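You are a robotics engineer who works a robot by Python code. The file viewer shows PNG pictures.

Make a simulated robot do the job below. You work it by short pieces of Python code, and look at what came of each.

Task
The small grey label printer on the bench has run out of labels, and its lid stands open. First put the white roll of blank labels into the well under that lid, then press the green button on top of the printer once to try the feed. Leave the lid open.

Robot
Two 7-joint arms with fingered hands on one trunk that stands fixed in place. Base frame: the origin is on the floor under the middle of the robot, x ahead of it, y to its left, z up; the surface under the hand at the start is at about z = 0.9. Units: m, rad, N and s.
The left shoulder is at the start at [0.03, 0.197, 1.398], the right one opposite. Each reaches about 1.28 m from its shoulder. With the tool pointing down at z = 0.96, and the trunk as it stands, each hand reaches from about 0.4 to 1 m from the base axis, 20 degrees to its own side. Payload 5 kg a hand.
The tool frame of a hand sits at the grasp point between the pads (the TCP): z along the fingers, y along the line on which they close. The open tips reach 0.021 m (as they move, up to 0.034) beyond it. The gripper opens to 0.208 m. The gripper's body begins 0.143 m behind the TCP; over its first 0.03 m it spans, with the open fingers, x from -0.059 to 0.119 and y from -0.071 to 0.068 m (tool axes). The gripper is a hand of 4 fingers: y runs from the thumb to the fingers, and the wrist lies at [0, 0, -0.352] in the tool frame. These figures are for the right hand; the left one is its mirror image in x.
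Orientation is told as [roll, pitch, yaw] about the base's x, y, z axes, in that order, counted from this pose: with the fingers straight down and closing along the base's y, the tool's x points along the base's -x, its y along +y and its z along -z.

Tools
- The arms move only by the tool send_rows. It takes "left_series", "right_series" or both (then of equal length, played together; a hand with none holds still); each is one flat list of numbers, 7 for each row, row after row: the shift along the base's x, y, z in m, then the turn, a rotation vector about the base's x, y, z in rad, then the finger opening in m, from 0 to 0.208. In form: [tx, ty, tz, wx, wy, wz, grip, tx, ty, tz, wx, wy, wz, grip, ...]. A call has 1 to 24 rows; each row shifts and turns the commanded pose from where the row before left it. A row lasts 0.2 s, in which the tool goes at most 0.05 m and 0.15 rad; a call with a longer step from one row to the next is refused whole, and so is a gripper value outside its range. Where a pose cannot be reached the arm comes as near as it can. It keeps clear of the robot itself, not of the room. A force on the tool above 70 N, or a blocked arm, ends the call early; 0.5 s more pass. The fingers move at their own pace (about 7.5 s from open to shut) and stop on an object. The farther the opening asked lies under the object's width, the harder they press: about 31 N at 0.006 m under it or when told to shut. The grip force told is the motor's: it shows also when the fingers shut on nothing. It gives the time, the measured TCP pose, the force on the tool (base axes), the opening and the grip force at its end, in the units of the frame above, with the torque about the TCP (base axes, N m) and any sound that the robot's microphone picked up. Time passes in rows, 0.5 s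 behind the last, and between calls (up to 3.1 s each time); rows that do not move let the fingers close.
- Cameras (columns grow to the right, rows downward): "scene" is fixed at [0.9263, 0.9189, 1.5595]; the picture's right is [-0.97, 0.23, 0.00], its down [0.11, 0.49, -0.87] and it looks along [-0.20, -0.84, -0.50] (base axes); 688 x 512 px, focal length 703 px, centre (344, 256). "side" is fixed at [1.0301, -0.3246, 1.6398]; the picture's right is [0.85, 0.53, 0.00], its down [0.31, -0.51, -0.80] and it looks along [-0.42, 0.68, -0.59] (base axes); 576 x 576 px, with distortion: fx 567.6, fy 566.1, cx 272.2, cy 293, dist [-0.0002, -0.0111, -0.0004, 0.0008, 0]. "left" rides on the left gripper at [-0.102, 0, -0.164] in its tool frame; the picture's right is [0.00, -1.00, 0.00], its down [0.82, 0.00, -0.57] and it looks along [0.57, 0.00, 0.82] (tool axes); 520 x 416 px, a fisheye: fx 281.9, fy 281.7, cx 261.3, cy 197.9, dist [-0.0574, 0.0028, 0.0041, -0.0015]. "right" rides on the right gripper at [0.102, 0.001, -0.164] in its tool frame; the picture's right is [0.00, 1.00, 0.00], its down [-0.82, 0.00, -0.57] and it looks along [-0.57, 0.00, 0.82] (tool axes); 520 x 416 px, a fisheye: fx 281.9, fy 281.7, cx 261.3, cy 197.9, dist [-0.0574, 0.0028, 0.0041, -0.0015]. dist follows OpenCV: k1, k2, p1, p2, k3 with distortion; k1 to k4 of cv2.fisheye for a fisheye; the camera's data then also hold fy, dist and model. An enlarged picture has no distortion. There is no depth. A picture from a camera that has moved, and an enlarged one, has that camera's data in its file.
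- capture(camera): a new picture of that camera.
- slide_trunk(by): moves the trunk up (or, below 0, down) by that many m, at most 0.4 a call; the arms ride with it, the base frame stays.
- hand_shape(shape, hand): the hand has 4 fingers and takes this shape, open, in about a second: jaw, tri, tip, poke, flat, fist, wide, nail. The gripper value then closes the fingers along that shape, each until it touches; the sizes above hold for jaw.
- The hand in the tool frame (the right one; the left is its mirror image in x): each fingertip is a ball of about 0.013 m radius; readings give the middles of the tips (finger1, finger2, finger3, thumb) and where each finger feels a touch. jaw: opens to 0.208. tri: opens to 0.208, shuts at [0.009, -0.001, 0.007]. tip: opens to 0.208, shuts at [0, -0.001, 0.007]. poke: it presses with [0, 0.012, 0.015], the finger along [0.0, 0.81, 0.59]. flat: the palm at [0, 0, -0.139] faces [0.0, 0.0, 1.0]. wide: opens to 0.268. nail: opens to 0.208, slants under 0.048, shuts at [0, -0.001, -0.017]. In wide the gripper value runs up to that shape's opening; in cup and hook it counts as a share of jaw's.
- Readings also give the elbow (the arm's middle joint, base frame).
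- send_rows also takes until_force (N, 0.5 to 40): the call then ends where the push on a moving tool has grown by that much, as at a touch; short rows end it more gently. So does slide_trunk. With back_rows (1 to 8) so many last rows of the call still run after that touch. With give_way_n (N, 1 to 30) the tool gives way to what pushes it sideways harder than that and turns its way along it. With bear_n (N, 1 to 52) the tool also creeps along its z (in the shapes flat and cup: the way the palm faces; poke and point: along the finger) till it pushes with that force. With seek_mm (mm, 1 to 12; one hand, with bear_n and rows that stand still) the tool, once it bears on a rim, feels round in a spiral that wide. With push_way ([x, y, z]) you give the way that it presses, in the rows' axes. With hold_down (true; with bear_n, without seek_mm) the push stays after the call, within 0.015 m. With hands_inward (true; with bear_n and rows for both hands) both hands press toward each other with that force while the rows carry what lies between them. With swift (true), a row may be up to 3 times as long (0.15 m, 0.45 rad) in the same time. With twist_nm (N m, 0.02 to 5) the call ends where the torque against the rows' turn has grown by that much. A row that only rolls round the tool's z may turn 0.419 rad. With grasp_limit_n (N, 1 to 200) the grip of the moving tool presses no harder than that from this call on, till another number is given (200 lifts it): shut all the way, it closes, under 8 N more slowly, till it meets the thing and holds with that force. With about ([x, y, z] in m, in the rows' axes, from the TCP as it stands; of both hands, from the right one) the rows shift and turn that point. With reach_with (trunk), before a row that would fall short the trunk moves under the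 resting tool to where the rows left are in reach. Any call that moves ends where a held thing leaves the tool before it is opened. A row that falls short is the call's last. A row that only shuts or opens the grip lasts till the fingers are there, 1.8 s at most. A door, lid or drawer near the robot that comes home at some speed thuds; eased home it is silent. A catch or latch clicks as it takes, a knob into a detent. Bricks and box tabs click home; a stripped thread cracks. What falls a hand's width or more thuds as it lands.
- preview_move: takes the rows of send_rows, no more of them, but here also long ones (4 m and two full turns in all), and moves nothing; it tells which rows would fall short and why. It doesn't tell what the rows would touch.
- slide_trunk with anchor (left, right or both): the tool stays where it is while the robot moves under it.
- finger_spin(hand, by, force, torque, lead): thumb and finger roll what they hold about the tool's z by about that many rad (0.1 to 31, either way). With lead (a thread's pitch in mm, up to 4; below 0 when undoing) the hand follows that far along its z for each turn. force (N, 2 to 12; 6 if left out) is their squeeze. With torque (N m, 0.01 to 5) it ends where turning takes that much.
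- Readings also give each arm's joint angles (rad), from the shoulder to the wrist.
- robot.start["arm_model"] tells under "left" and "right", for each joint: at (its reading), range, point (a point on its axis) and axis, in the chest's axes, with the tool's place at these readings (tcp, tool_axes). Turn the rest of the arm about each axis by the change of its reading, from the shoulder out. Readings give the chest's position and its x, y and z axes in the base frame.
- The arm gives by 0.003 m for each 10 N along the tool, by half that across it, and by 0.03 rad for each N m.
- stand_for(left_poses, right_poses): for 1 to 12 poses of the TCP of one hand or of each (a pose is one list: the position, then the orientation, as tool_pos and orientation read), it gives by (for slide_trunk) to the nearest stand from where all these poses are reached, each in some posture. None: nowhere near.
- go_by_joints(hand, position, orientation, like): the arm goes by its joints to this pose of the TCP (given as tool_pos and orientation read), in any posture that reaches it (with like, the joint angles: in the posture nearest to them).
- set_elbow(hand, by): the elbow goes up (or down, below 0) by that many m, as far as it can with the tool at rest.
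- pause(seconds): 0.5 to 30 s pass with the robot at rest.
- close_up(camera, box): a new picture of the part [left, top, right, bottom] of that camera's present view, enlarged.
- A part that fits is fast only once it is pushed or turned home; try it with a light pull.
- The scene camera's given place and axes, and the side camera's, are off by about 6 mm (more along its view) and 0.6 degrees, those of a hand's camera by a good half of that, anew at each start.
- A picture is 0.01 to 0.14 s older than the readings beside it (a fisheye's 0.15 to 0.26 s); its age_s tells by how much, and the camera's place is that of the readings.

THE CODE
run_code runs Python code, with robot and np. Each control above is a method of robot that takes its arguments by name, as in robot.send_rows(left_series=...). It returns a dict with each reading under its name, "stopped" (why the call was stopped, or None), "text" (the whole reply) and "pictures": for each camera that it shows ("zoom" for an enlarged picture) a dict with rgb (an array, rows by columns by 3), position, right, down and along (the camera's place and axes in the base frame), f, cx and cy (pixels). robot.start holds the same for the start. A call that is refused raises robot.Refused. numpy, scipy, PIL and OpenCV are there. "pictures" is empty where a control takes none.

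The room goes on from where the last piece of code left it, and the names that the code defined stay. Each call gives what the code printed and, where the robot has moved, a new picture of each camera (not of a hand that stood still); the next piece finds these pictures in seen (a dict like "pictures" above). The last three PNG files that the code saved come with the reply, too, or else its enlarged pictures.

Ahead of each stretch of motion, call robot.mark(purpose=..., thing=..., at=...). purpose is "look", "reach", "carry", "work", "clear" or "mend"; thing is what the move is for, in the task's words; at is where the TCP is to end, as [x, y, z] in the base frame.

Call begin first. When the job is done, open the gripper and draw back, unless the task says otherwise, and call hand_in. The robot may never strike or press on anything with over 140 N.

Request:
begin()

```text
The code runs in /workdir/runs/start0.
t: 0.0
left_tool_pos: [0.7061, 0.5661, 1.3117]
left_orientation: [-0.001, 0.002, -0.001]
left_ft_force: [0.2, -0.8, -0.4]
left_wrist_torque: [-0.02, 0.01, -0.01]
left_grip_width: 0.208
left_grasp_force: 0.0
left_shape: jaw
left_fingertips: [[-0.0369, 0.1172, 0.0081], [0.0006, 0.1176, 0.0081], [0.0375, 0.1169, 0.0081], [-0.0008, -0.1201, 0.0068]]
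left_joint angles: [0.19, 0.52, -0.278, 1.196, -0.187, 1.297, 1.185]
left_elbow: [0.2986, 0.3894, 1.7487]
right_tool_pos: [0.7504, -0.0726, 1.2629]
right_orientation: [0.0, 0.001, 0.001]
right_ft_force: [-0.4, 0.1, -0.3]
right_wrist_torque: [-0.03, -0.02, 0.02]
right_grip_width: 0.2077
right_grasp_force: 0.0
right_shape: jaw
right_fingertips: [[0.0368, 0.1165, 0.0102], [0.0, 0.1166, 0.0094], [-0.0368, 0.1162, 0.0088], [-0.0008, -0.1191, 0.0063]]
right_joint angles: [-0.222, 0.675, 0.063, 1.412, -0.408, 1.182, -1.119]
right_elbow: [0.3548, -0.2461, 1.7505]
trunk travel left (down, up): [-0.251, 0.239]
chest position: [0.0067, 0.003, 1.3964]
chest axes: [[1.0, 0.0, -0.0044], [0.0, 1.0, -0.0015], [0.0044, 0.0015, 1.0]]
at 0 s; pictures: scene, right, left, side
```

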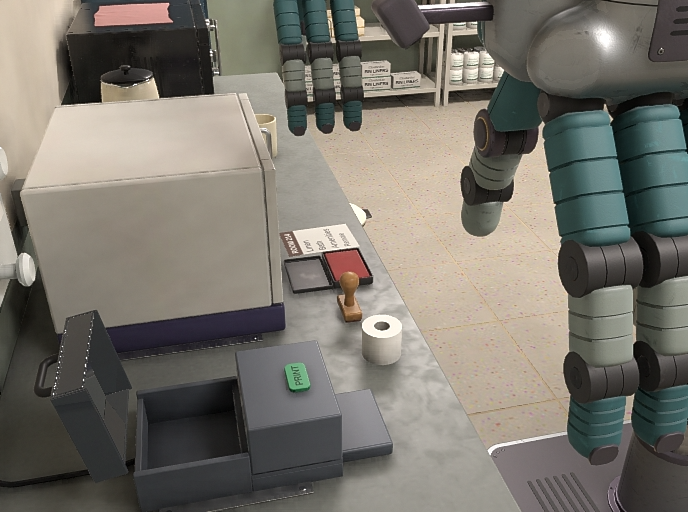

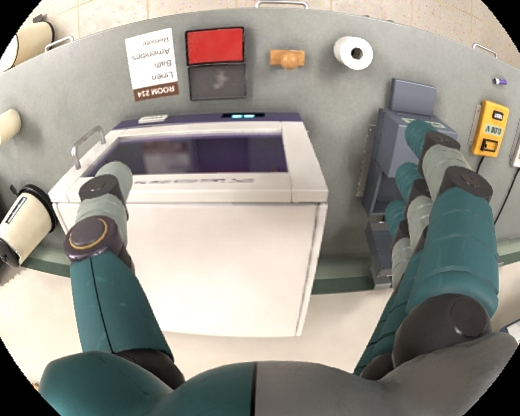

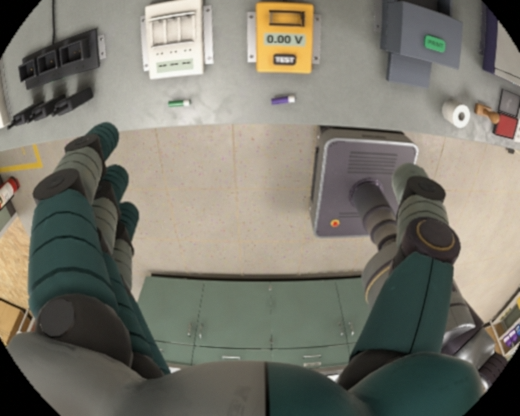

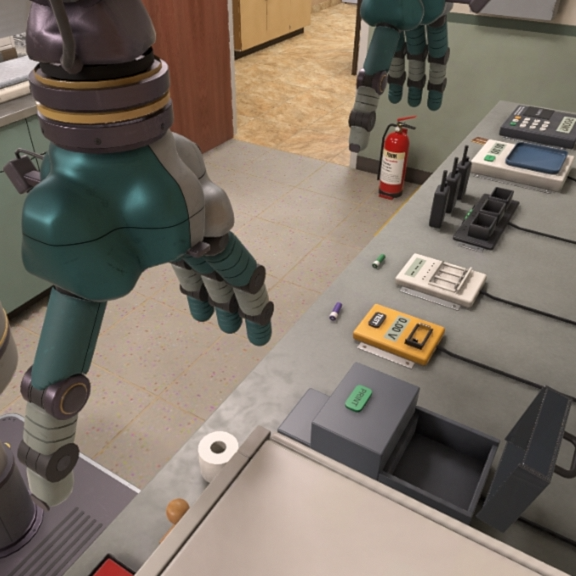

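```python
from PIL import Image
import cv2
print(robot.start.keys())
for k,v in robot.start['pictures'].items():
    print(k,{a:(b if a!='rgb' else b.shape) for a,b in v.items()})
S0=robot.start['pictures']
z1=robot.close_up(camera='scene',box=[20,290,420,512])
z2=robot.close_up(camera='side',box=[270,340,576,560])
z3=robot.close_up(camera='scene',box=[320,260,430,380])
for z in (z1,z2,z3):
    print({a:(b if a!='rgb' else b.shape) for a,b in z['pictures']['zoom'].items()})
```

```text
dict_keys(['stopped', 'text', 't', 'left_tool_pos', 'left_orientation', 'left_ft_force', 'left_wrist_torque', 'left_grip_width', 'left_grasp_force', 'left_shape', 'left_fingertips', 'left_joint angles', 'left_elbow', 'right_tool_pos', 'right_orientation', 'right_ft_force', 'right_wrist_torque', 'right_grip_width', 'right_grasp_force', 'right_shape', 'right_fingertips', 'right_joint angles', 'right_elbow', 'trunk travel left (down, up)', 'chest position', 'chest axes', 'pictures', 'arm_model'])
scene {'position': array([0.9263, 0.9189, 1.5595]), 'right': array([-0.9733,  0.2294,  0.    ]), 'down': array([ 0.1146,  0.486 , -0.8664]), 'along': array([-0.1988, -0.8433, -0.4993]), 'f': 703.4, 'cx': 344.0, 'cy': 256.0, 'age_s': 0.046, 'rgb': (512, 688, 3)}
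right {'position': array([ 0.6462, -0.0723,  1.4272]), 'right': array([ 0.0049,  1.    , -0.0021]), 'down': array([ 0.8213, -0.0029,  0.5705]), 'along': array([ 0.5705, -0.0044, -0.8213]), 'f': 281.9, 'cx': 261.3, 'cy': 197.9, 'fy': 281.7, 'dist': array([-0.0574,  0.0028,  0.0041, -0.0015]), 'model': 'fisheye', 'age_s': 0.242, 'rgb': (416, 520, 3)}
left {'position': array([0.8076, 0.5656, 1.4761]), 'right': array([ 4.8e-03, -1.0e+00,  4.0e-04]), 'down': array([-0.8198, -0.0037,  0.5726]), 'along': array([-0.5726, -0.0031, -0.8199]), 'f': 281.9, 'cx': 261.3, 'cy': 197.9, 'fy': 281.7, 'dist': array([-0.0574,  0.0028,  0.0041, -0.0015]), 'model': 'fisheye', 'age_s': 0.233, 'rgb': (416, 520, 3)}
side {'position': array([ 1.0301, -0.3246,  1.6398]), 'right': array([0.8492, 0.528 , 0.    ]), 'down': array([ 0.3141, -0.5051, -0.8039]), 'along': array([-0.4245,  0.6827, -0.5948]), 'f': 567.6, 'cx': 272.2, 'cy': 293.0, 'fy': 566.1, 'dist': array([-0.0002, -0.0111, -0.0004,  0.0008,  0.    ]), 'model': 'radial', 'age_s': 0.051, 'rgb': (576, 576, 3)}
{'position': array([0.9263, 0.9189, 1.5595]), 'right': array([-0.9733,  0.2294,  0.    ]), 'down': array([ 0.1146,  0.486 , -0.8664]), 'along': array([-0.1988, -0.8433, -0.4993]), 'f': 1209.8, 'cx': 557.3, 'cy': 71.7, 'age_s': 0.046, 'rgb': (512, 688, 3)}
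{'position': array([ 1.0301, -0.3246,  1.6398]), 'right': array([0.8492, 0.528 , 0.    ]), 'down': array([ 0.3141, -0.5051, -0.8039]), 'along': array([-0.4245,  0.6827, -0.5948]), 'f': 1066.3, 'cx': 4.2, 'cy': 0.7, 'age_s': 0.051, 'rgb': (576, 576, 3)}
{'position': array([0.9263, 0.9189, 1.5595]), 'right': array([-0.9733,  0.2294,  0.    ]), 'down': array([ 0.1146,  0.486 , -0.8664]), 'along': array([-0.1988, -0.8433, -0.4993]), 'f': 3001.0, 'cx': 211.7, 'cy': -17.1, 'age_s': 0.046, 'rgb': (512, 688, 3)}
at 0 s; pictures: 002_zoom.png, 003_zoom.png, 004_zoom.png
```

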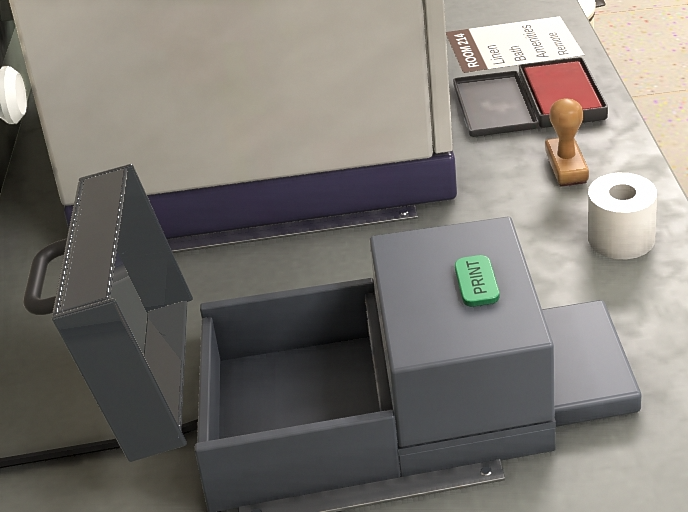

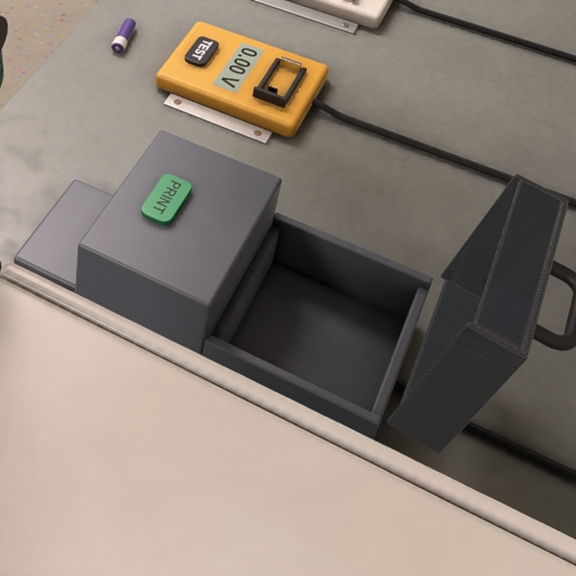

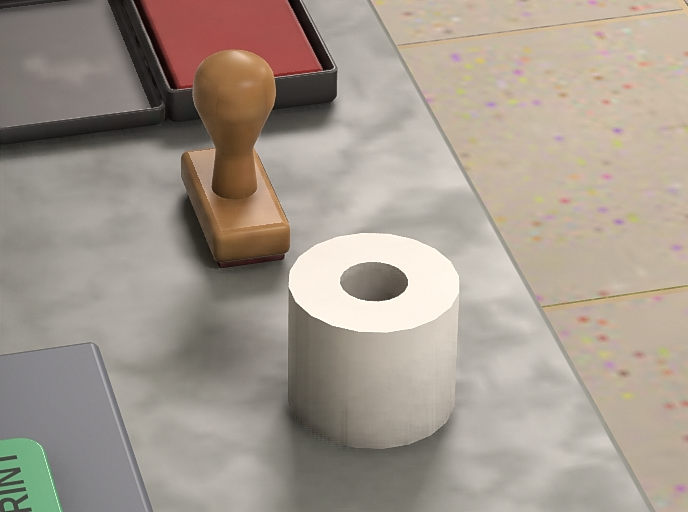

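```python
Z1,Z2,Z3=[z['pictures']['zoom'] for z in (z1,z2,z3)]
Z4=robot.close_up(camera='side',box=[160,420,270,530])['pictures']['zoom']
Z5=robot.close_up(camera='right',box=[255,15,395,115])['pictures']['zoom']
Z6=robot.close_up(camera='left',box=[370,0,520,150])['pictures']['zoom']
for z in (Z4,Z5,Z6):
    print({a:(b if a!='rgb' else b.shape) for a,b in z.items()})
```

```text
{'position': array([ 1.0301, -0.3246,  1.6398]), 'right': array([0.8492, 0.528 , 0.    ]), 'down': array([ 0.3141, -0.5051, -0.8039]), 'along': array([-0.4245,  0.6827, -0.5948]), 'f': 2957.0, 'cx': 586.5, 'cy': -663.9, 'age_s': 0.051, 'rgb': (576, 576, 3)}
{'position': array([ 0.6462, -0.0723,  1.4272]), 'right': array([ 0.0049,  1.    , -0.0021]), 'down': array([ 0.8213, -0.0029,  0.5705]), 'along': array([ 0.5705, -0.0044, -0.8213]), 'f': 765.7, 'cx': 20.5, 'cy': 718.2, 'age_s': 0.242, 'rgb': (520, 520, 3)}
{'position': array([0.8076, 0.5656, 1.4761]), 'right': array([ 4.8e-03, -1.0e+00,  4.0e-04]), 'down': array([-0.8198, -0.0037,  0.5726]), 'along': array([-0.5726, -0.0031, -0.8199]), 'f': 265.1, 'cx': -48.8, 'cy': 568.3, 'age_s': 0.233, 'rgb': (520, 520, 3)}
at 0 s; pictures: 005_zoom.png, 006_zoom.png, 007_zoom.png
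```

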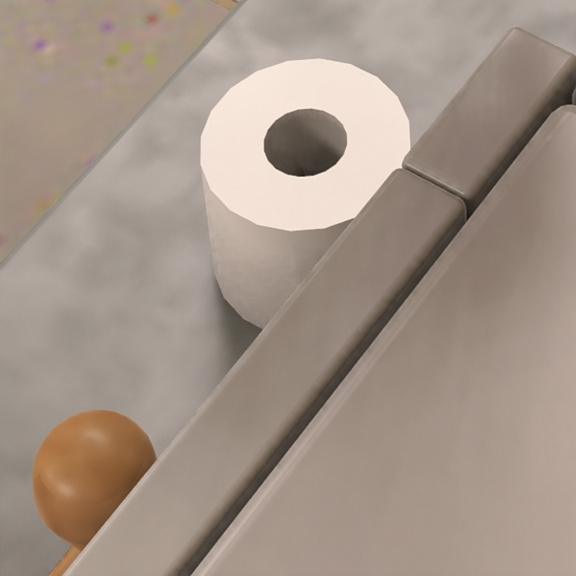

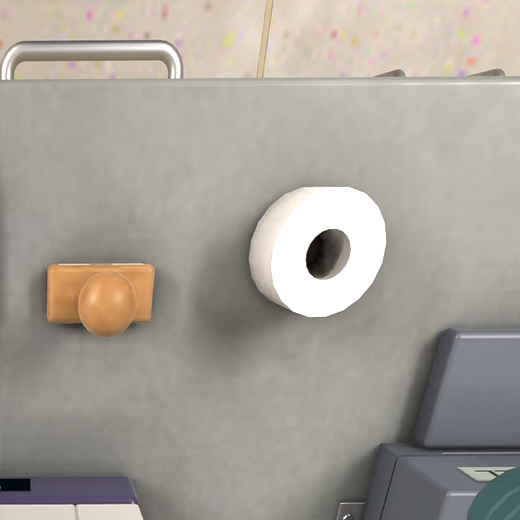

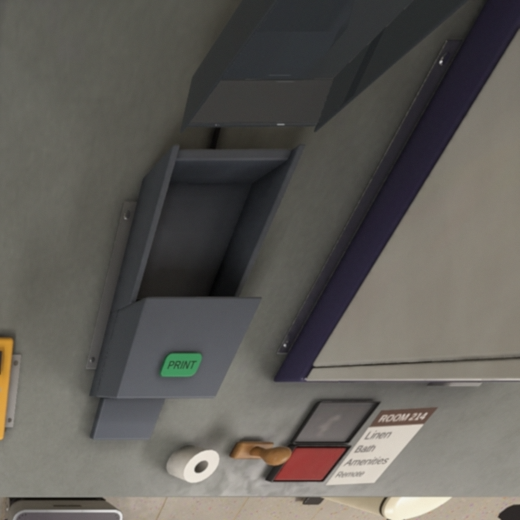

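```python
def ray(P,u,v):
    if P.get('model')=='fisheye':
        K=np.array([[P['f'],0,P['cx']],[0,P['fy'],P['cy']],[0,0,1.]])
        x,y=cv2.fisheye.undistortPoints(np.array([[[u,v]]],float),K,np.array(P['dist']))[0,0]
    elif P.get('model')=='radial':
        K=np.array([[P['f'],0,P['cx']],[0,P['fy'],P['cy']],[0,0,1.]])
        x,y=cv2.undistortPoints(np.array([[[u,v]]],float),K,np.array(P['dist']))[0,0]
    else:
        x=(u-P['cx'])/P['f'];y=(v-P['cy'])/P['f']
    d=x*np.array(P['right'])+y*np.array(P['down'])+np.array(P['along'])
    return np.array(P['position']),d/np.linalg.norm(d)
def tri(*obs):
    A=np.zeros((3,3));b=np.zeros(3);rs=[]
    for P,u,v in obs:
        o,d=ray(P,u,v);M=np.eye(3)-np.outer(d,d);A+=M;b+=M@o;rs.append((o,M))
    p=np.linalg.solve(A,b)
    return p.round(4),[round(float(np.linalg.norm(M@(p-o))),4) for o,M in rs]
def onz(P,u,v,z):
    o,d=ray(P,u,v);return (o+d*(z-o[2])/d[2]).round(4)
def proj(P,p):
    q=np.array(p)-P['position'];c=np.array([q@P['right'],q@P['down'],q@P['along']])
    if P.get('model')=='fisheye':
        K=np.array([[P['f'],0,P['cx']],[0,P['fy'],P['cy']],[0,0,1.]])
        return cv2.fisheye.distortPoints((c[:2]/c[2]).reshape(1,1,2),K,np.array(P['dist']))[0,0]
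    return np.array([P['cx']+P['f']*c[0]/c[2],P['cy']+P.get('fy',P['f'])*c[1]/c[2]])
print('roll top',tri((Z3,374,281),(Z4,305.5,142),(Z5,328,254),(Z6,201.5,466)))
print('roll top 2',tri((Z3,374,281),(Z4,305.5,142)),tri((Z5,328,254),(Z6,201.5,466)))
print('button',tri((Z1,478,278),(Z2,166,198),(Z6,182,364)))
print('stamp knob',tri((Z3,234,90),(Z4,97,478),(Z5,107,305),(Z6,279,456)))
print('head top corners')
print(' -x,-y',tri((Z1,510,217),(Z2,78,245),(Z6,219,397)))
print(' -x,+y',tri((Z1,552,345),(Z2,161,131),(Z6,117,397)))
print(' +x,+y',tri((Z1,392,371),(Z2,281,179),(Z6,146,297)))
print(' +x,-y',tri((Z1,371,237),(Z2,209,304),(Z6,262,297)))
print('well top outer')
print(' +x,+y',tri((Z1,196,446),(Z2,432,279),(Z6,174,146)))
print(' +x,-y',tri((Z1,201,306),(Z2,377,425),(Z6,303,146)))
print(' -x,+y',tri((Z1,396,416),(Z2,279,213)))
print(' -x,-y',tri((Z1,372,279),(Z2,205,345)))
print('lid top')
print(tri((Z1,133,164),(Z2,471,324)),tri((Z1,113,300),(Z2,517,176)),tri((Z1,55,316),(Z2,568,197)),tri((Z1,80,179),(Z2,526,357)))
print('microwave', tri((S0['scene'],272,166),(S0['side'],261,427),(S0['right'],327,193)))
```

```text
roll top (array([0.6766, 0.0928, 0.9487]), [0.0062, 0.0031, 0.0015, 0.0064])
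roll top 2 (array([0.6734, 0.0973, 0.9455]), [0.0011, 0.0011]) (array([0.6787, 0.0895, 0.9519]), [0.0022, 0.0022])
button (array([0.8284, 0.2459, 1.0045]), [0.0054, 0.0014, 0.0057])
stamp knob (array([ 0.6986, -0.0258,  0.9602]), [0.0076, 0.002, 0.001, 0.0073])
head top corners
 -x,-y (array([0.79  , 0.1698, 0.9994]), [0.0074, 0.0017, 0.0076])
 -x,+y (array([0.79  , 0.3195, 0.9988]), [0.0047, 0.0018, 0.0049])
 +x,+y (array([0.8975, 0.3205, 0.9986]), [0.0039, 0.0011, 0.004])
 +x,-y (array([0.8972, 0.1734, 0.9985]), [0.0049, 0.0012, 0.0051])
well top outer
 +x,+y (array([1.0273, 0.319 , 0.9591]), [0.0031, 0.0017, 0.0031])
 +x,-y (array([1.0278, 0.1729, 0.9555]), [0.0044, 0.0009, 0.0044])
 -x,+y (array([0.8988, 0.3251, 0.957 ]), [0.0019, 0.0019])
 -x,-y (array([0.8984, 0.1736, 0.9523]), [0.0004, 0.0004])
lid top
(array([1.0555, 0.1768, 1.0865]), [0.0026, 0.0026]) (array([1.0559, 0.3236, 1.0875]), [0.0012, 0.0012]) (array([1.0897, 0.3253, 1.0836]), [0.0021, 0.0021]) (array([1.0908, 0.1763, 1.0794]), [0.0016, 0.0016])
microwave (array([ 8.1400e-01, -1.0000e-04,  1.1761e+00]), [0.0009, 0.0015, 0.0016])
at 0 s; pictures: none, as the robot has not moved
```

```python
Z7=robot.close_up(camera='side',box=[370,390,510,530])['pictures']['zoom']
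Z8=robot.close_up(camera='scene',box=[120,365,280,512])['pictures']['zoom']
Z9=robot.close_up(camera='left',box=[375,0,465,90])['pictures']['zoom']
import json
print(robot.start['arm_model']['left'])
```

```text
{'at': [0.19024, 0.52081, -0.27786, 1.19503, -0.1871, 1.29695, 1.18525], 'range': [[-2.25147, 2.25147], [-1.46608, 2.05949], [-2.56563, 2.56563], [0.03491, 2.56563], [-2.86234, 2.86234], [-2.00713, 2.00713], [-3.00197, 3.00197]], 'point': [[0.0246, 0.1339, -0.1652], [0.0239, 0.1947, 0.0021], [0.0935, 0.2499, 0.1148], [0.2892, 0.389, 0.3523], [0.4229, 0.4519, 0.356], [0.6914, 0.5607, 0.2771], [0.6919, 0.5609, 0.2071]], 'axis': [[-0.0041, 0.3415, 0.9399], [-0.1876, 0.9229, -0.3361], [-0.4853, -0.3846, -0.7852], [-0.4147, 0.8919, -0.1806], [-0.8942, -0.3626, 0.2628], [-0.376, 0.9266, -0.001], [-0.0077, -0.002, 1.0]], 'slides': [False, False, False, False, False, False, False], 'tcp': [0.6941, 0.5614, -0.0751], 'tool_axes': [[-1.0, 0.0001, -0.0077], [0.0, 1.0, 0.002], [0.0077, 0.002, -1.0]]}
at 0 s; pictures: 008_zoom.png, 009_zoom.png, 010_zoom.png
```

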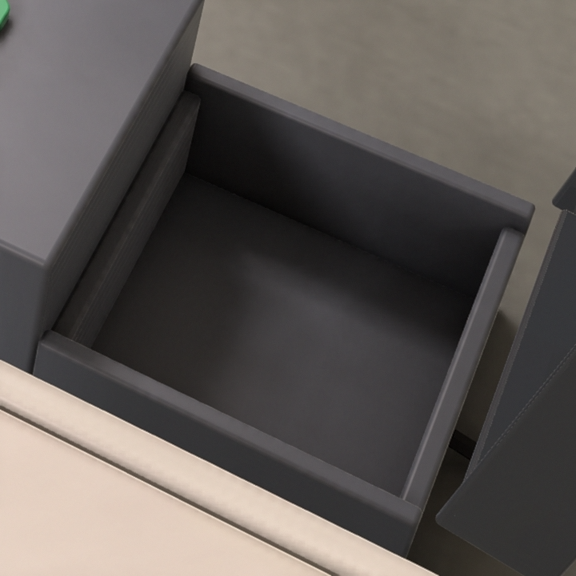

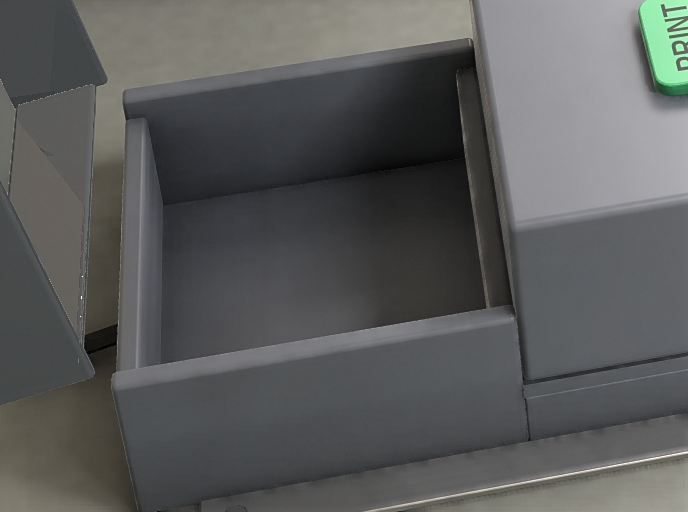

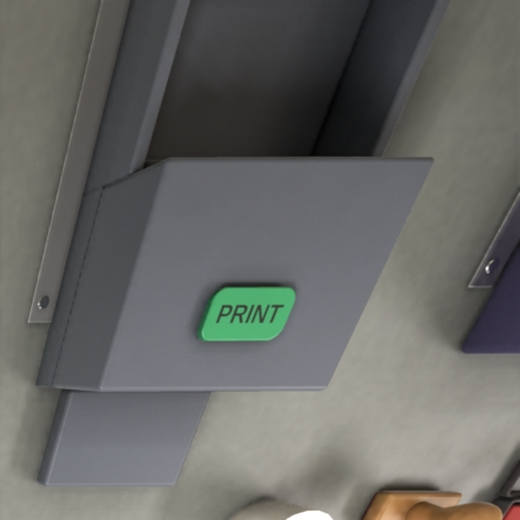

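```python
from scipy.optimize import least_squares
from scipy.spatial.transform import Rotation as Rot
cam={'scene':[Z1,Z3,Z8,S0['scene']],'side':[Z2,Z4,Z7,S0['side']],'right':[Z5,S0['right']],'left':[Z6,Z9,S0['left']]}
def cname(P):
    for k,v in cam.items():
        if any(P is q for q in v): return k
pts={
'roll':[(Z3,374,281),(Z4,305.5,142),(Z5,328,254),(Z6,201.5,466)],
'button':[(Z1,478,278),(Z2,166,198),(Z9,249,313.5)],
'knob':[(Z3,234,90),(Z4,97,478),(Z5,107,305),(Z6,279,456)],
'h--':[(Z1,510,217),(Z2,78,245),(Z9,328,388)],
'h-+':[(Z1,552,345),(Z2,161,131),(Z9,101,388)],
'h++':[(Z8,514,226),(Z2,281,179),(Z9,166,158)],
'h+-':[(Z1,371,237),(Z7,46,264),(Z9,434,158)],
'w++':[(Z8,112,390),(Z7,535,205),(Z6,174,146)],
'w+-':[(Z8,123,90),(Z7,416,522),(Z6,303,146)],
'w-+':[(Z8,516,318),(Z7,194,63)],
'w--':[(Z8,472,37),(Z7,40,343)],
}
names=list(pts);cn=list(cam)
def adj(P,d):
    R=Rot.from_rotvec(d[3:]).as_matrix();Q=dict(P)
    Q['position']=P['position']+d[:3]
    for a in('right','down','along'):Q[a]=R@P[a]
    return Q
sig={'scene':(.005,.0075),'side':(.005,.0075),'right':(.0025,.004),'left':(.0025,.004)}
def res(x):
    D=x[:24].reshape(4,6);X=x[24:].reshape(-1,3);r=[]
    for i,k in enumerate(cn): r+=list(D[i,:3]/sig[k][0])+list(D[i,3:]/sig[k][1])
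    for j,n in enumerate(names):
        for P,u,v in pts[n]:
            o,d=ray(adj(P,D[cn.index(cname(P))]),u,v)
            r+=list(np.cross(d,X[j]-o)/0.0009)
    return np.array(r)
x0=np.r_[np.zeros(24),np.concatenate([tri(*pts[n])[0] for n in names])]
s=least_squares(res,x0);D=s.x[:24].reshape(4,6);X=s.x[24:].reshape(-1,3)
print(s.cost);print(D.round(4))
for n,p in zip(names,X):print(n,p.round(4))
A=lambda P:adj(P,D[cn.index(cname(P))])
def onax(P,u,v,ax,val):
    o,d=ray(A(P),u,v);return (o+d*(val-o[ax])/d[ax]).round(4)
zt=X[0,2]
print('roll dia',np.linalg.norm(onax(Z3,288.5,283,2,zt)-onax(Z3,459.5,281,2,zt)),np.linalg.norm(onax(Z4,200.5,148,2,zt)-onax(Z4,410.5,140,2,zt)))
f=onax(Z3,372,332,2,zt);print('front top',f,'front bottom',onax(Z3,370,448,1,f[1]))
zr=X[7:,2].mean();print('rim',zr)
a=onax(Z8,128,104,2,zr);b=onax(Z7,527,218,2,zr);print('inner -y',a,'inner +y',b,onax(Z8,116,372,2,zr),onax(Z7,420,507,2,zr))
print('floor',onax(Z8,163,205,1,a[1]),onax(Z7,185,172,1,b[1]))
print('microwave', onax(Z9,462,352,2,0.9),tri((A(Z1),456,198),(A(Z9),462,352)),tri((A(S0['scene']),272,166),(A(S0['side']),261,427),(A(S0['right']),327,193)))
# reach
for lean in (0,10,15,20):
    print(lean,robot.stand_for(left_poses=[[0.677,0.092,0.94,0,-np.radians(lean),0],[0.963,0.247,0.95,0,-np.radians(lean),0],[0.963,0.247,1.08,0,-np.radians(lean),0]])['text'])
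    print(lean,robot.stand_for(right_poses=[[0.677,0.092,0.94,0,-np.radians(lean),0.4],[0.963,0.247,0.95,0,-np.radians(lean),0.4]])['text'])
```

```text
9.715146981455883
[[ 0.0012 -0.0011 -0.0025 -0.008   0.0039  0.0053]
 [ 0.0013  0.0014 -0.0036 -0.0049  0.0014 -0.0003]
 [ 0.0006 -0.0008  0.0003 -0.0007 -0.0007 -0.0004]
 [-0.0012  0.0008  0.0012  0.0036 -0.0017 -0.0029]]
roll [0.6778 0.09   0.9496]
button [0.8292 0.2417 1.0029]
knob [ 0.6999 -0.0284  0.9615]
h-- [0.7909 0.167  0.9973]
h-+ [0.7909 0.3153 0.997 ]
h++ [0.8983 0.3166 0.9963]
h+- [0.8983 0.1686 0.9969]
w++ [1.029  0.3165 0.9558]
w+- [1.029  0.1691 0.9561]
w-+ [0.9001 0.3164 0.957 ]
w-- [0.9003 0.1675 0.9572]
roll dia 0.059934130510085795 0.05957851961907078
front top [0.686  0.1183 0.9496] front bottom [0.6853 0.1183 0.8996]
rim 0.9565548358355941
inner -y [1.0274 0.1772 0.9566] inner +y [1.0284 0.3091 0.9566] [1.0281 0.3107 0.9566] [1.0286 0.1747 0.9566]
floor [1.0216 0.1772 0.9059] [0.9075 0.3091 0.9049]
microwave [ 0.8113 -0.0039  0.9   ] (array([ 0.8111, -0.0044,  0.8993]), [0.0003, 0.0003]) (array([ 0.8168, -0.004 ,  1.1788]), [0.0024, 0.0009, 0.0027])
0 by: None
0 by: None
10 by: None
10 by: None
15 by: 0.0
15 by: None
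20 by: 0.0
20 by: None
at 0 s; pictures: scene, side
```

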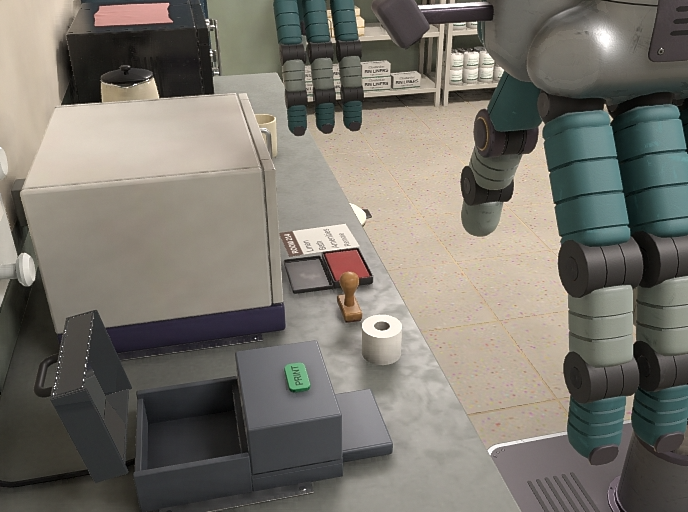

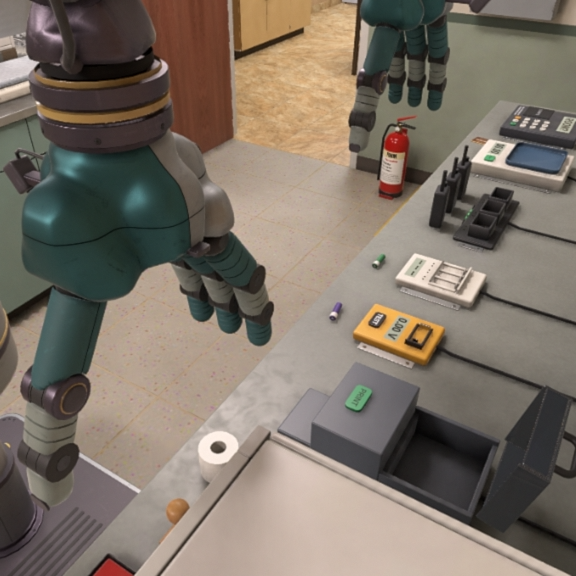

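```python
for lean in (16,18,20):
  for yaw in (-20,-30):
    o=[0,-np.radians(lean),np.radians(yaw)]
    print(lean,yaw,robot.stand_for(left_poses=[[0.678,0.09,0.94]+o,[0.972,0.2425,0.945]+o,[0.972,0.2425,1.06]+o])['text'])
robot.mark(purpose='reach',thing='white roll of blank labels',at=[0.676,0.091,0.944])
r=robot.hand_shape(shape='tip',hand='left');print(r['text'])
```

```text
16 -20 by: 0.0
16 -30 by: 0.0
18 -20 by: 0.0
18 -30 by: 0.0
20 -20 by: 0.0
20 -30 by: 0.0
t: 0.9
left_tool_pos: [0.7061, 0.5658, 1.3115]
left_orientation: [-0.001, 0.002, -0.001]
left_ft_force: [-0.1, -0.3, 0.5]
left_wrist_torque: [0.01, 0.0, 0.03]
left_grip_width: 0.2081
left_grasp_force: 0.1
left_shape: tip
left_fingertips: [[-0.0369, 0.1636, -0.0185], [0.0006, 0.1176, 0.0081], [0.0371, 0.1629, -0.0181], [-0.0008, -0.1201, 0.0068]]
left_joint angles: [0.19, 0.522, -0.278, 1.194, -0.187, 1.299, 1.185]
left_elbow: [0.2986, 0.3894, 1.7487]
right_tool_pos: [0.7504, -0.0726, 1.2628]
right_orientation: [-0.001, 0.003, 0.001]
right_ft_force: [-1.2, 0.6, -0.4]
right_wrist_torque: [0.02, 0.01, 0.0]
right_grip_width: 0.2077
right_grasp_force: 0.1
right_shape: jaw
right_fingertips: [[0.0368, 0.1165, 0.0102], [0.0, 0.1166, 0.0094], [-0.0368, 0.1162, 0.0088], [-0.0008, -0.1191, 0.0063]]
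right_joint angles: [-0.222, 0.677, 0.063, 1.408, -0.408, 1.183, -1.119]
right_elbow: [0.3524, -0.244, 1.748]
trunk travel left (down, up): [-0.251, 0.239]
chest position: [0.0065, 0.0029, 1.3964]
chest axes: [[1.0, 0.0, -0.0044], [0.0, 1.0, -0.0015], [0.0044, 0.0015, 1.0]]
at 1 s; pictures: scene, side
```

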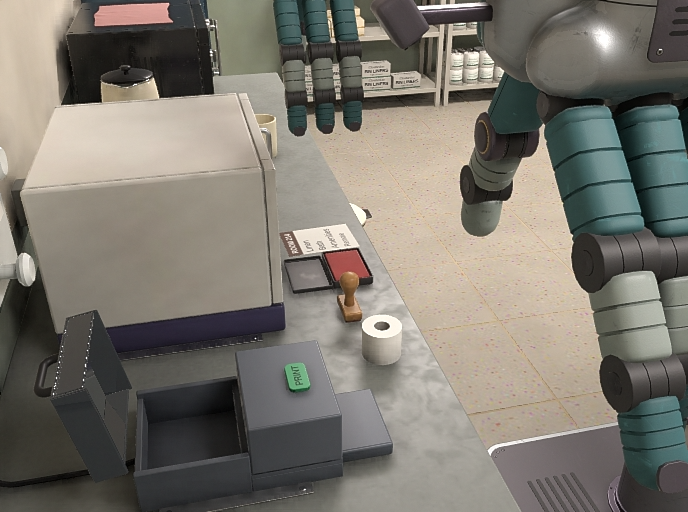

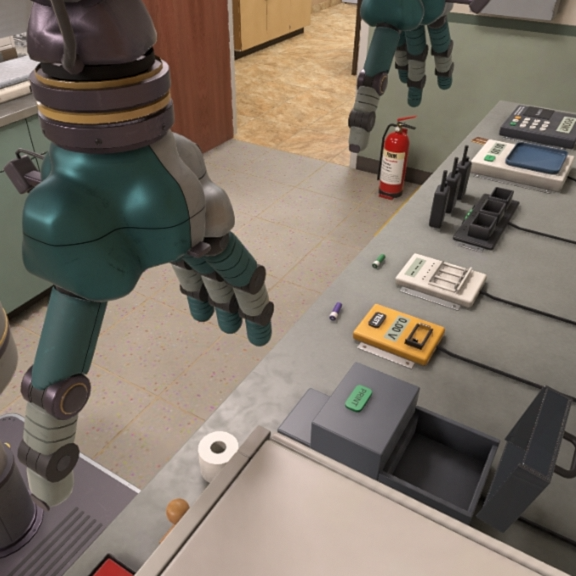

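```python
def RR(o): return Rot.from_euler('xyz',o)
def bez(cp,t):
    cp=[np.array(c,float) for c in cp]
    while len(cp)>1: cp=[(1-t)*a+t*b for a,b in zip(cp[:-1],cp[1:])]
    return cp[0]
def path(cp,o0,o1,g0,g1,n,ease=0.7,gfrac=1.0):
    ts=np.linspace(0,1,400);P=np.array([bez(cp,t) for t in ts])
    L=np.r_[0,np.cumsum(np.linalg.norm(np.diff(P,axis=0),axis=1))]
    u=np.linspace(0,1,n+1);s=(1-ease)*u+ease*(3*u**2-2*u**3)
    Q=np.array([[np.interp(k*L[-1],L,P[:,j]) for j in range(3)] for k in s])
    w=(RR(o1)*RR(o0).inv()).as_rotvec()
    rows=[]
    for i in range(n):
        rows+=list(Q[i+1]-Q[i])+list(w*(s[i+1]-s[i]))+[g0+(g1-g0)*min(1,u[i+1]/gfrac)]
    return [float(v) for v in rows],Q
def brief(r):
    for k in ('stopped','t','left_tool_pos','left_orientation','left_ft_force','left_wrist_torque','left_grip_width','left_grasp_force','left_fingertips','left_elbow','right_tool_pos'):print(k,r.get(k))
    print([l for l in r['text'].split('\n') if 'touch' in l or 'sound' in l])
oG=[0,-np.radians(16),np.radians(-12)]
p0=np.array(r['left_tool_pos']);pre=np.array([0.668,0.093,1.0])
rows,Q=path([p0,[0.68,0.36,1.2],[0.655,0.11,1.11],pre],r['left_orientation'],oG,0.085,0.085,22)
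print(Q.round(3))
pv=robot.preview_move(left_series=rows);print(pv['text'])
```

```text
[[0.706 0.566 1.312]
 [0.705 0.557 1.307]
 [0.703 0.544 1.3  ]
 [0.701 0.527 1.291]
 [0.699 0.507 1.281]
 [0.696 0.484 1.269]
 [0.693 0.458 1.256]
 [0.69  0.431 1.243]
 [0.687 0.401 1.228]
 [0.683 0.371 1.213]
 [0.68  0.34  1.198]
 [0.677 0.308 1.182]
 [0.674 0.277 1.165]
 [0.671 0.246 1.148]
 [0.669 0.217 1.131]
 [0.667 0.189 1.113]
 [0.666 0.164 1.095]
 [0.665 0.142 1.077]
 [0.664 0.124 1.058]
 [0.665 0.11  1.041]
 [0.666 0.1   1.024]
 [0.667 0.095 1.01 ]
 [0.668 0.093 1.   ]]
every row is in reach
left fingertips at the last pose, as now bent (base frame): [[0.73, 0.244, 1.031], [0.692, 0.205, 0.995], [0.66, 0.259, 1.01], [0.643, -0.026, 0.997]]
at 1 s; pictures: scene, side
```

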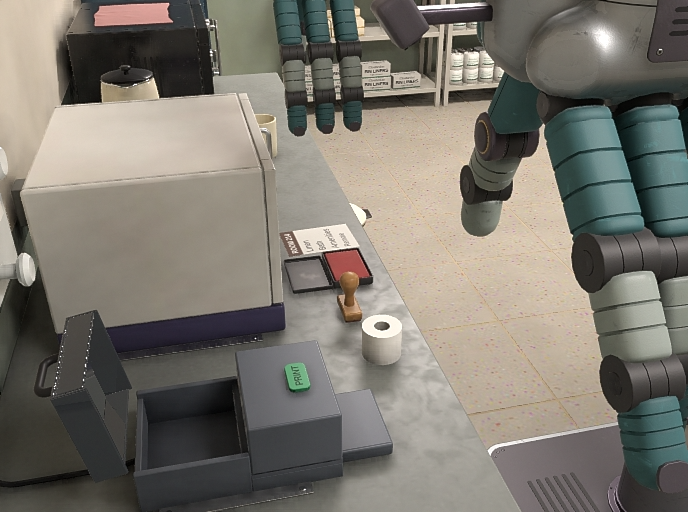

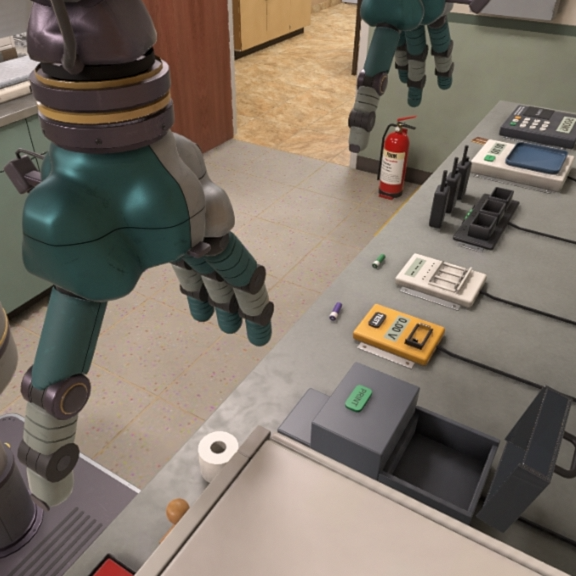

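```python
r=robot.send_rows(left_series=rows);brief(r)
```

```text
stopped None
t 6.5
left_tool_pos [0.6668, 0.0919, 1.0046]
left_orientation [-0.005, -0.28, -0.202]
left_ft_force [0.5, -0.8, 0.8]
left_wrist_torque [0.02, -0.03, 0.05]
left_grip_width 0.086
left_grasp_force 0.1
left_fingertips [[-0.0371, 0.162, -0.0171], [0.0001, 0.0544, 0.0078], [0.0372, 0.1623, -0.0172], [0.0006, -0.0573, 0.005]]
left_elbow [0.367, 0.1678, 1.7402]
right_tool_pos [0.7502, -0.0743, 1.263]
[]
at 7 s; pictures: scene, left, side
```

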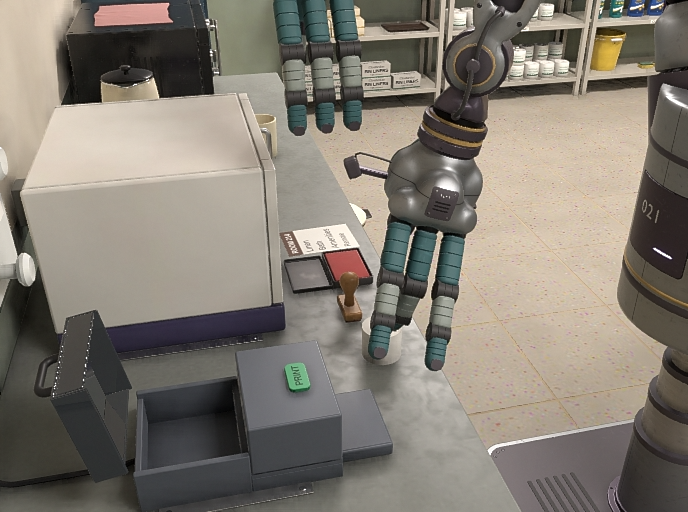

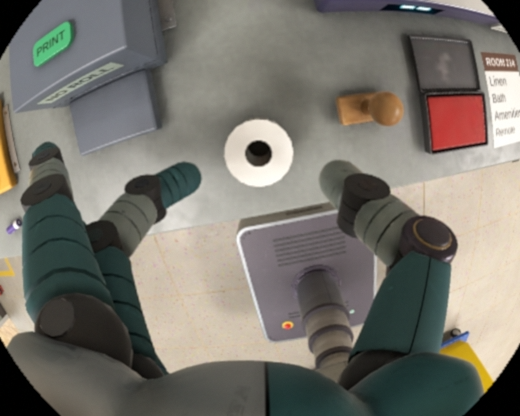

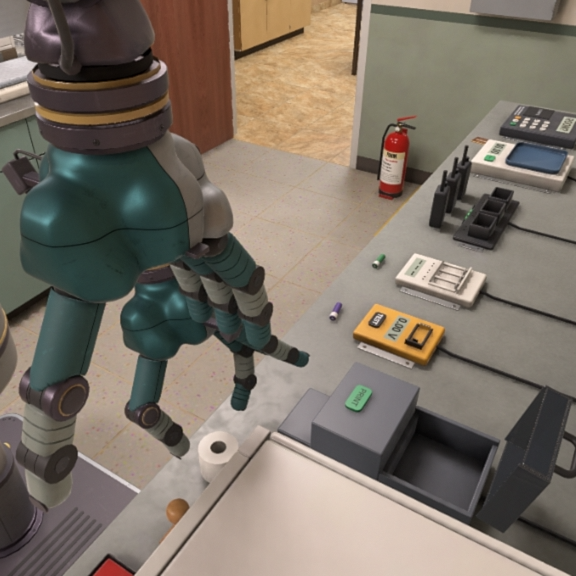

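```python
L1=seen['left']
Za=robot.close_up(camera='left',box=[200,95,320,215])['pictures']['zoom']
Zb=robot.close_up(camera='left',box=[70,120,470,300])['pictures']['zoom']
Zc=robot.close_up(camera='side',box=[105,320,315,500])['pictures']['zoom']
print(r['text'])
for z in (L1,Za,Zb):
    print({a:(b if a!='rgb' else b.shape) for a,b in z.items()})
```

```text
t: 6.5
left_tool_pos: [0.6668, 0.0919, 1.0046]
left_orientation: [-0.005, -0.28, -0.202]
left_ft_force: [0.5, -0.8, 0.8]
left_wrist_torque: [0.02, -0.03, 0.05]
left_grip_width: 0.086
left_grasp_force: 0.1
left_shape: tip
left_fingertips: [[-0.0371, 0.162, -0.0171], [0.0001, 0.0544, 0.0078], [0.0372, 0.1623, -0.0172], [0.0006, -0.0573, 0.005]]
left_joint angles: [-0.449, 0.787, -0.403, 2.068, -0.414, 0.11, 1.913]
left_elbow: [0.367, 0.1678, 1.7402]
right_tool_pos: [0.7502, -0.0743, 1.263]
right_orientation: [0.0, 0.003, 0.001]
right_ft_force: [-0.3, -0.2, -0.3]
right_wrist_torque: [0.01, 0.01, 0.03]
right_grip_width: 0.2077
right_grasp_force: 0.0
right_shape: jaw
right_fingertips: [[0.0368, 0.1165, 0.0102], [0.0, 0.1166, 0.0094], [-0.0368, 0.1162, 0.0088], [-0.0008, -0.1191, 0.0063]]
right_joint angles: [-0.223, 0.677, 0.063, 1.408, -0.408, 1.183, -1.117]
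right_elbow: [0.3549, -0.2459, 1.7525]
left joints allow a turn about the tool's z of: [5.76, -2.618]
trunk travel left (down, up): [-0.251, 0.239]
chest position: [0.0061, -0.0006, 1.3978]
chest axes: [[1.0, 0.0, -0.0042], [0.0, 1.0, 0.0001], [0.0042, -0.0001, 1.0]]
{'position': array([0.7185, 0.0828, 1.1899]), 'right': array([-0.2001, -0.9798,  0.0045]), 'down': array([-0.9257,  0.1906,  0.3267]), 'along': array([-0.3209,  0.0612, -0.9451]), 'f': 281.9, 'cx': 261.3, 'cy': 197.9, 'fy': 281.7, 'dist': array([-0.0574,  0.0028,  0.0041, -0.0015]), 'model': 'fisheye', 'age_s': 0.23, 'rgb': (416, 520, 3)}
{'position': array([0.7185, 0.0828, 1.1899]), 'right': array([-0.2001, -0.9798,  0.0045]), 'down': array([-0.9257,  0.1906,  0.3267]), 'along': array([-0.3209,  0.0612, -0.9451]), 'f': 1134.5, 'cx': 265.5, 'cy': 448.0, 'age_s': 0.23, 'rgb': (520, 520, 3)}
{'position': array([0.7185, 0.0828, 1.1899]), 'right': array([-0.2001, -0.9798,  0.0045]), 'down': array([-0.9257,  0.1906,  0.3267]), 'along': array([-0.3209,  0.0612, -0.9451]), 'f': 267.8, 'cx': 241.4, 'cy': 241.9, 'age_s': 0.23, 'rgb': (520, 520, 3)}
at 7 s; pictures: 032_zoom.png, 033_zoom.png, 034_zoom.png
```

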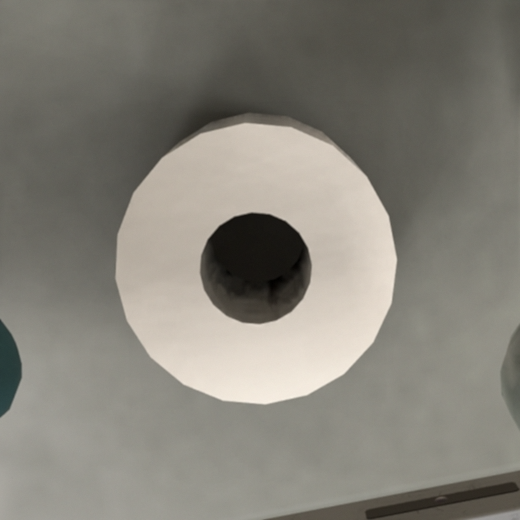

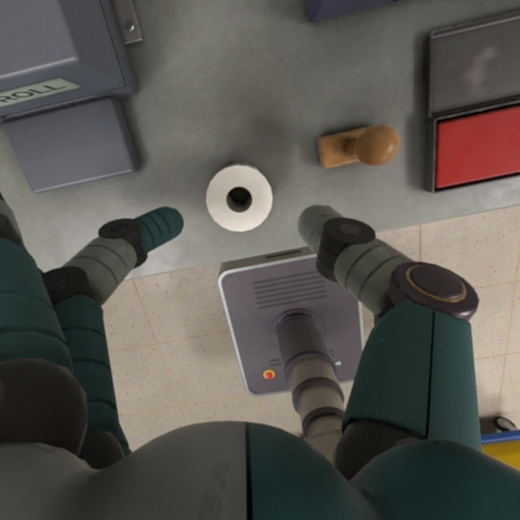

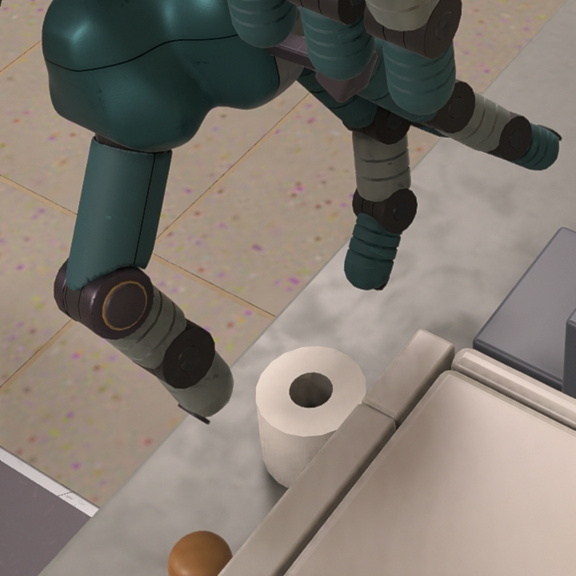

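```python
print('roll',onz(Za,256,268,0.95),onz(Za,116,266,0.95),onz(Za,397,266,0.95),onz(Za,256,123,0.95),onz(Za,256,405,0.95))
Rt=RR(r['left_orientation']).as_matrix()@np.diag([-1,1,-1.]);pt=np.array(r['left_tool_pos'])
def intool(P,u,v,x=0):
    o,d=ray(P,u,v);o=Rt.T@(o-pt);d=Rt.T@d
    return (o+d*(x-o[0])/d[0]).round(4)
print('cam in tool',Rt.T@(L1['position']-pt))
print('finger tip',intool(Zb,166,223),'DIP',intool(Zb,119,228,-0.015),'PIP',intool(Zb,60,283,-0.016))
print('thumb tip',intool(Zb,320,226),'IP',intool(Zb,349,230,-0.018),'MP',intool(Zb,436,283,-0.022))
for t in r['left_fingertips']:
    w=pt+Rt@np.array(t);print(w.round(4),proj(Zb,w).round(1),proj(adj(Zc,D[1]),w).round(1))
print('button',onz(L1,52,44,1.003),'knob',onz(Zb,377,145,0.9615))
```

```text
roll [0.677  0.0922 0.95  ] [0.6834 0.1212 0.95  ] [0.6714 0.0628 0.95  ] [0.706  0.0862 0.95  ] [0.6473 0.0984 0.95  ]
cam in tool [-0.10163963  0.00063963 -0.16358718]
finger tip [0.     0.0559 0.0049] DIP [-0.015   0.0748 -0.0259] PIP [-0.016   0.0832 -0.0746]
thumb tip [ 0.     -0.0561  0.0011] IP [-0.018  -0.0619 -0.0324] MP [-0.022  -0.0822 -0.0804]
[0.7298 0.2444 1.0305] [-34.  187.7] [539.8 147.7]
[0.6798 0.1447 0.9968] [168.9 221.1] [368.5 267. ]
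[0.6599 0.2591 1.0101] [ 24.3 280.9] [448.8 115.9]
[0.656  0.0356 0.9999] [320.2 223.9] [206.6 382.9]
button [0.8267 0.2415 1.003 ] knob [ 0.6997 -0.0257  0.9615]
at 7 s; pictures: none, as the robot has not moved
```

```python
G=np.array([0.6755,0.0922,0.9455])
robot.mark(purpose='reach',thing='white roll of blank labels',at=G.tolist())
p0=np.array(r['left_tool_pos'])
rows,Q=path([p0,G],r['left_orientation'],oG,0.082,0.072,6)
r=robot.send_rows(left_series=rows,grasp_limit_n=12);brief(r)
```

```text
stopped None
t 8.2
left_tool_pos [0.6762, 0.0911, 0.9437]
left_orientation [0.005, -0.274, -0.216]
left_ft_force [-0.3, -0.1, 0.1]
left_wrist_torque [0.03, -0.04, 0.01]
left_grip_width 0.0729
left_grasp_force 0.1
left_fingertips [[-0.0365, 0.1616, -0.0162], [-0.001, 0.0479, 0.0081], [0.0369, 0.1591, -0.0147], [0.0007, -0.051, 0.0055]]
left_elbow [0.4008, 0.1488, 1.6937]
right_tool_pos [0.7503, -0.0745, 1.263]
[]
at 8 s; pictures: scene, left, side
```

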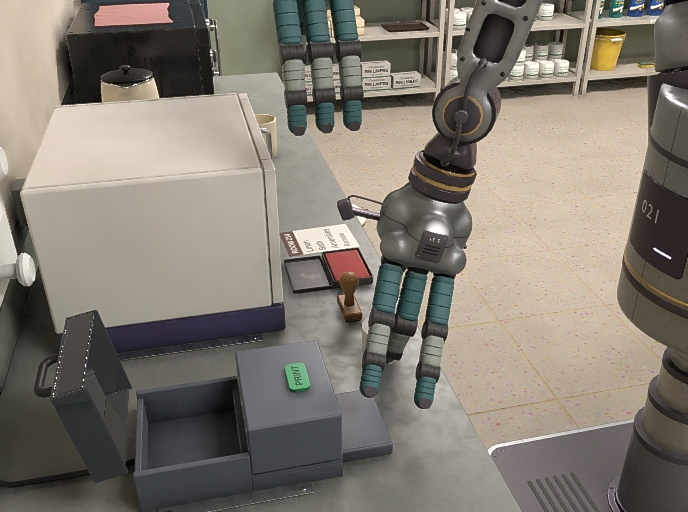

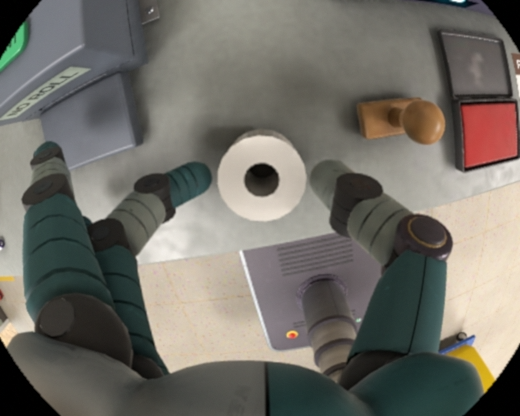

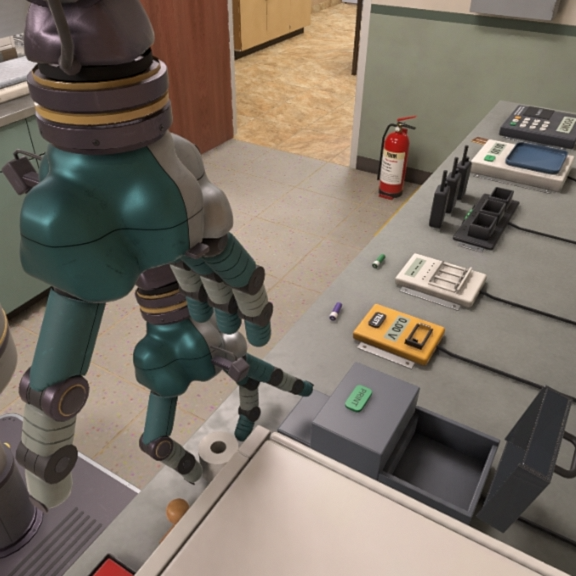

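```python
r=robot.send_rows(left_series=[-0.0005,0,0.0015,0,0,0,0.066, 0,0,0,0,0,0,0.045, 0,0,0,0,0,0,0.045],grasp_limit_n=12);brief(r)
Zd=robot.close_up(camera='left',box=[160,100,360,260])['pictures']['zoom']
Ze=robot.close_up(camera='side',box=[150,400,280,510])['pictures']['zoom']
```

```text
stopped None
t 9.8
left_tool_pos [0.6753, 0.093, 0.9456]
left_orientation [0.005, -0.274, -0.216]
left_ft_force [0.7, 0.5, 0.0]
left_wrist_torque [0.01, 0.02, 0.02]
left_grip_width 0.0551
left_grasp_force 13.0
left_fingertips [[-0.0371, 0.1393, -0.0008], [0.0, 0.0382, 0.0086], [0.0374, 0.1427, -0.0028], [-0.0004, -0.0433, 0.0047]]
left_elbow [0.4044, 0.1486, 1.6962]
right_tool_pos [0.7504, -0.0744, 1.2629]
['left_touch: [-, [0.0013, 0.028, 0.0068], -, [-0.0011, -0.0293, 0.0057]]']
at 10 s; pictures: scene, left, side, 038_zoom.png, 039_zoom.png
```

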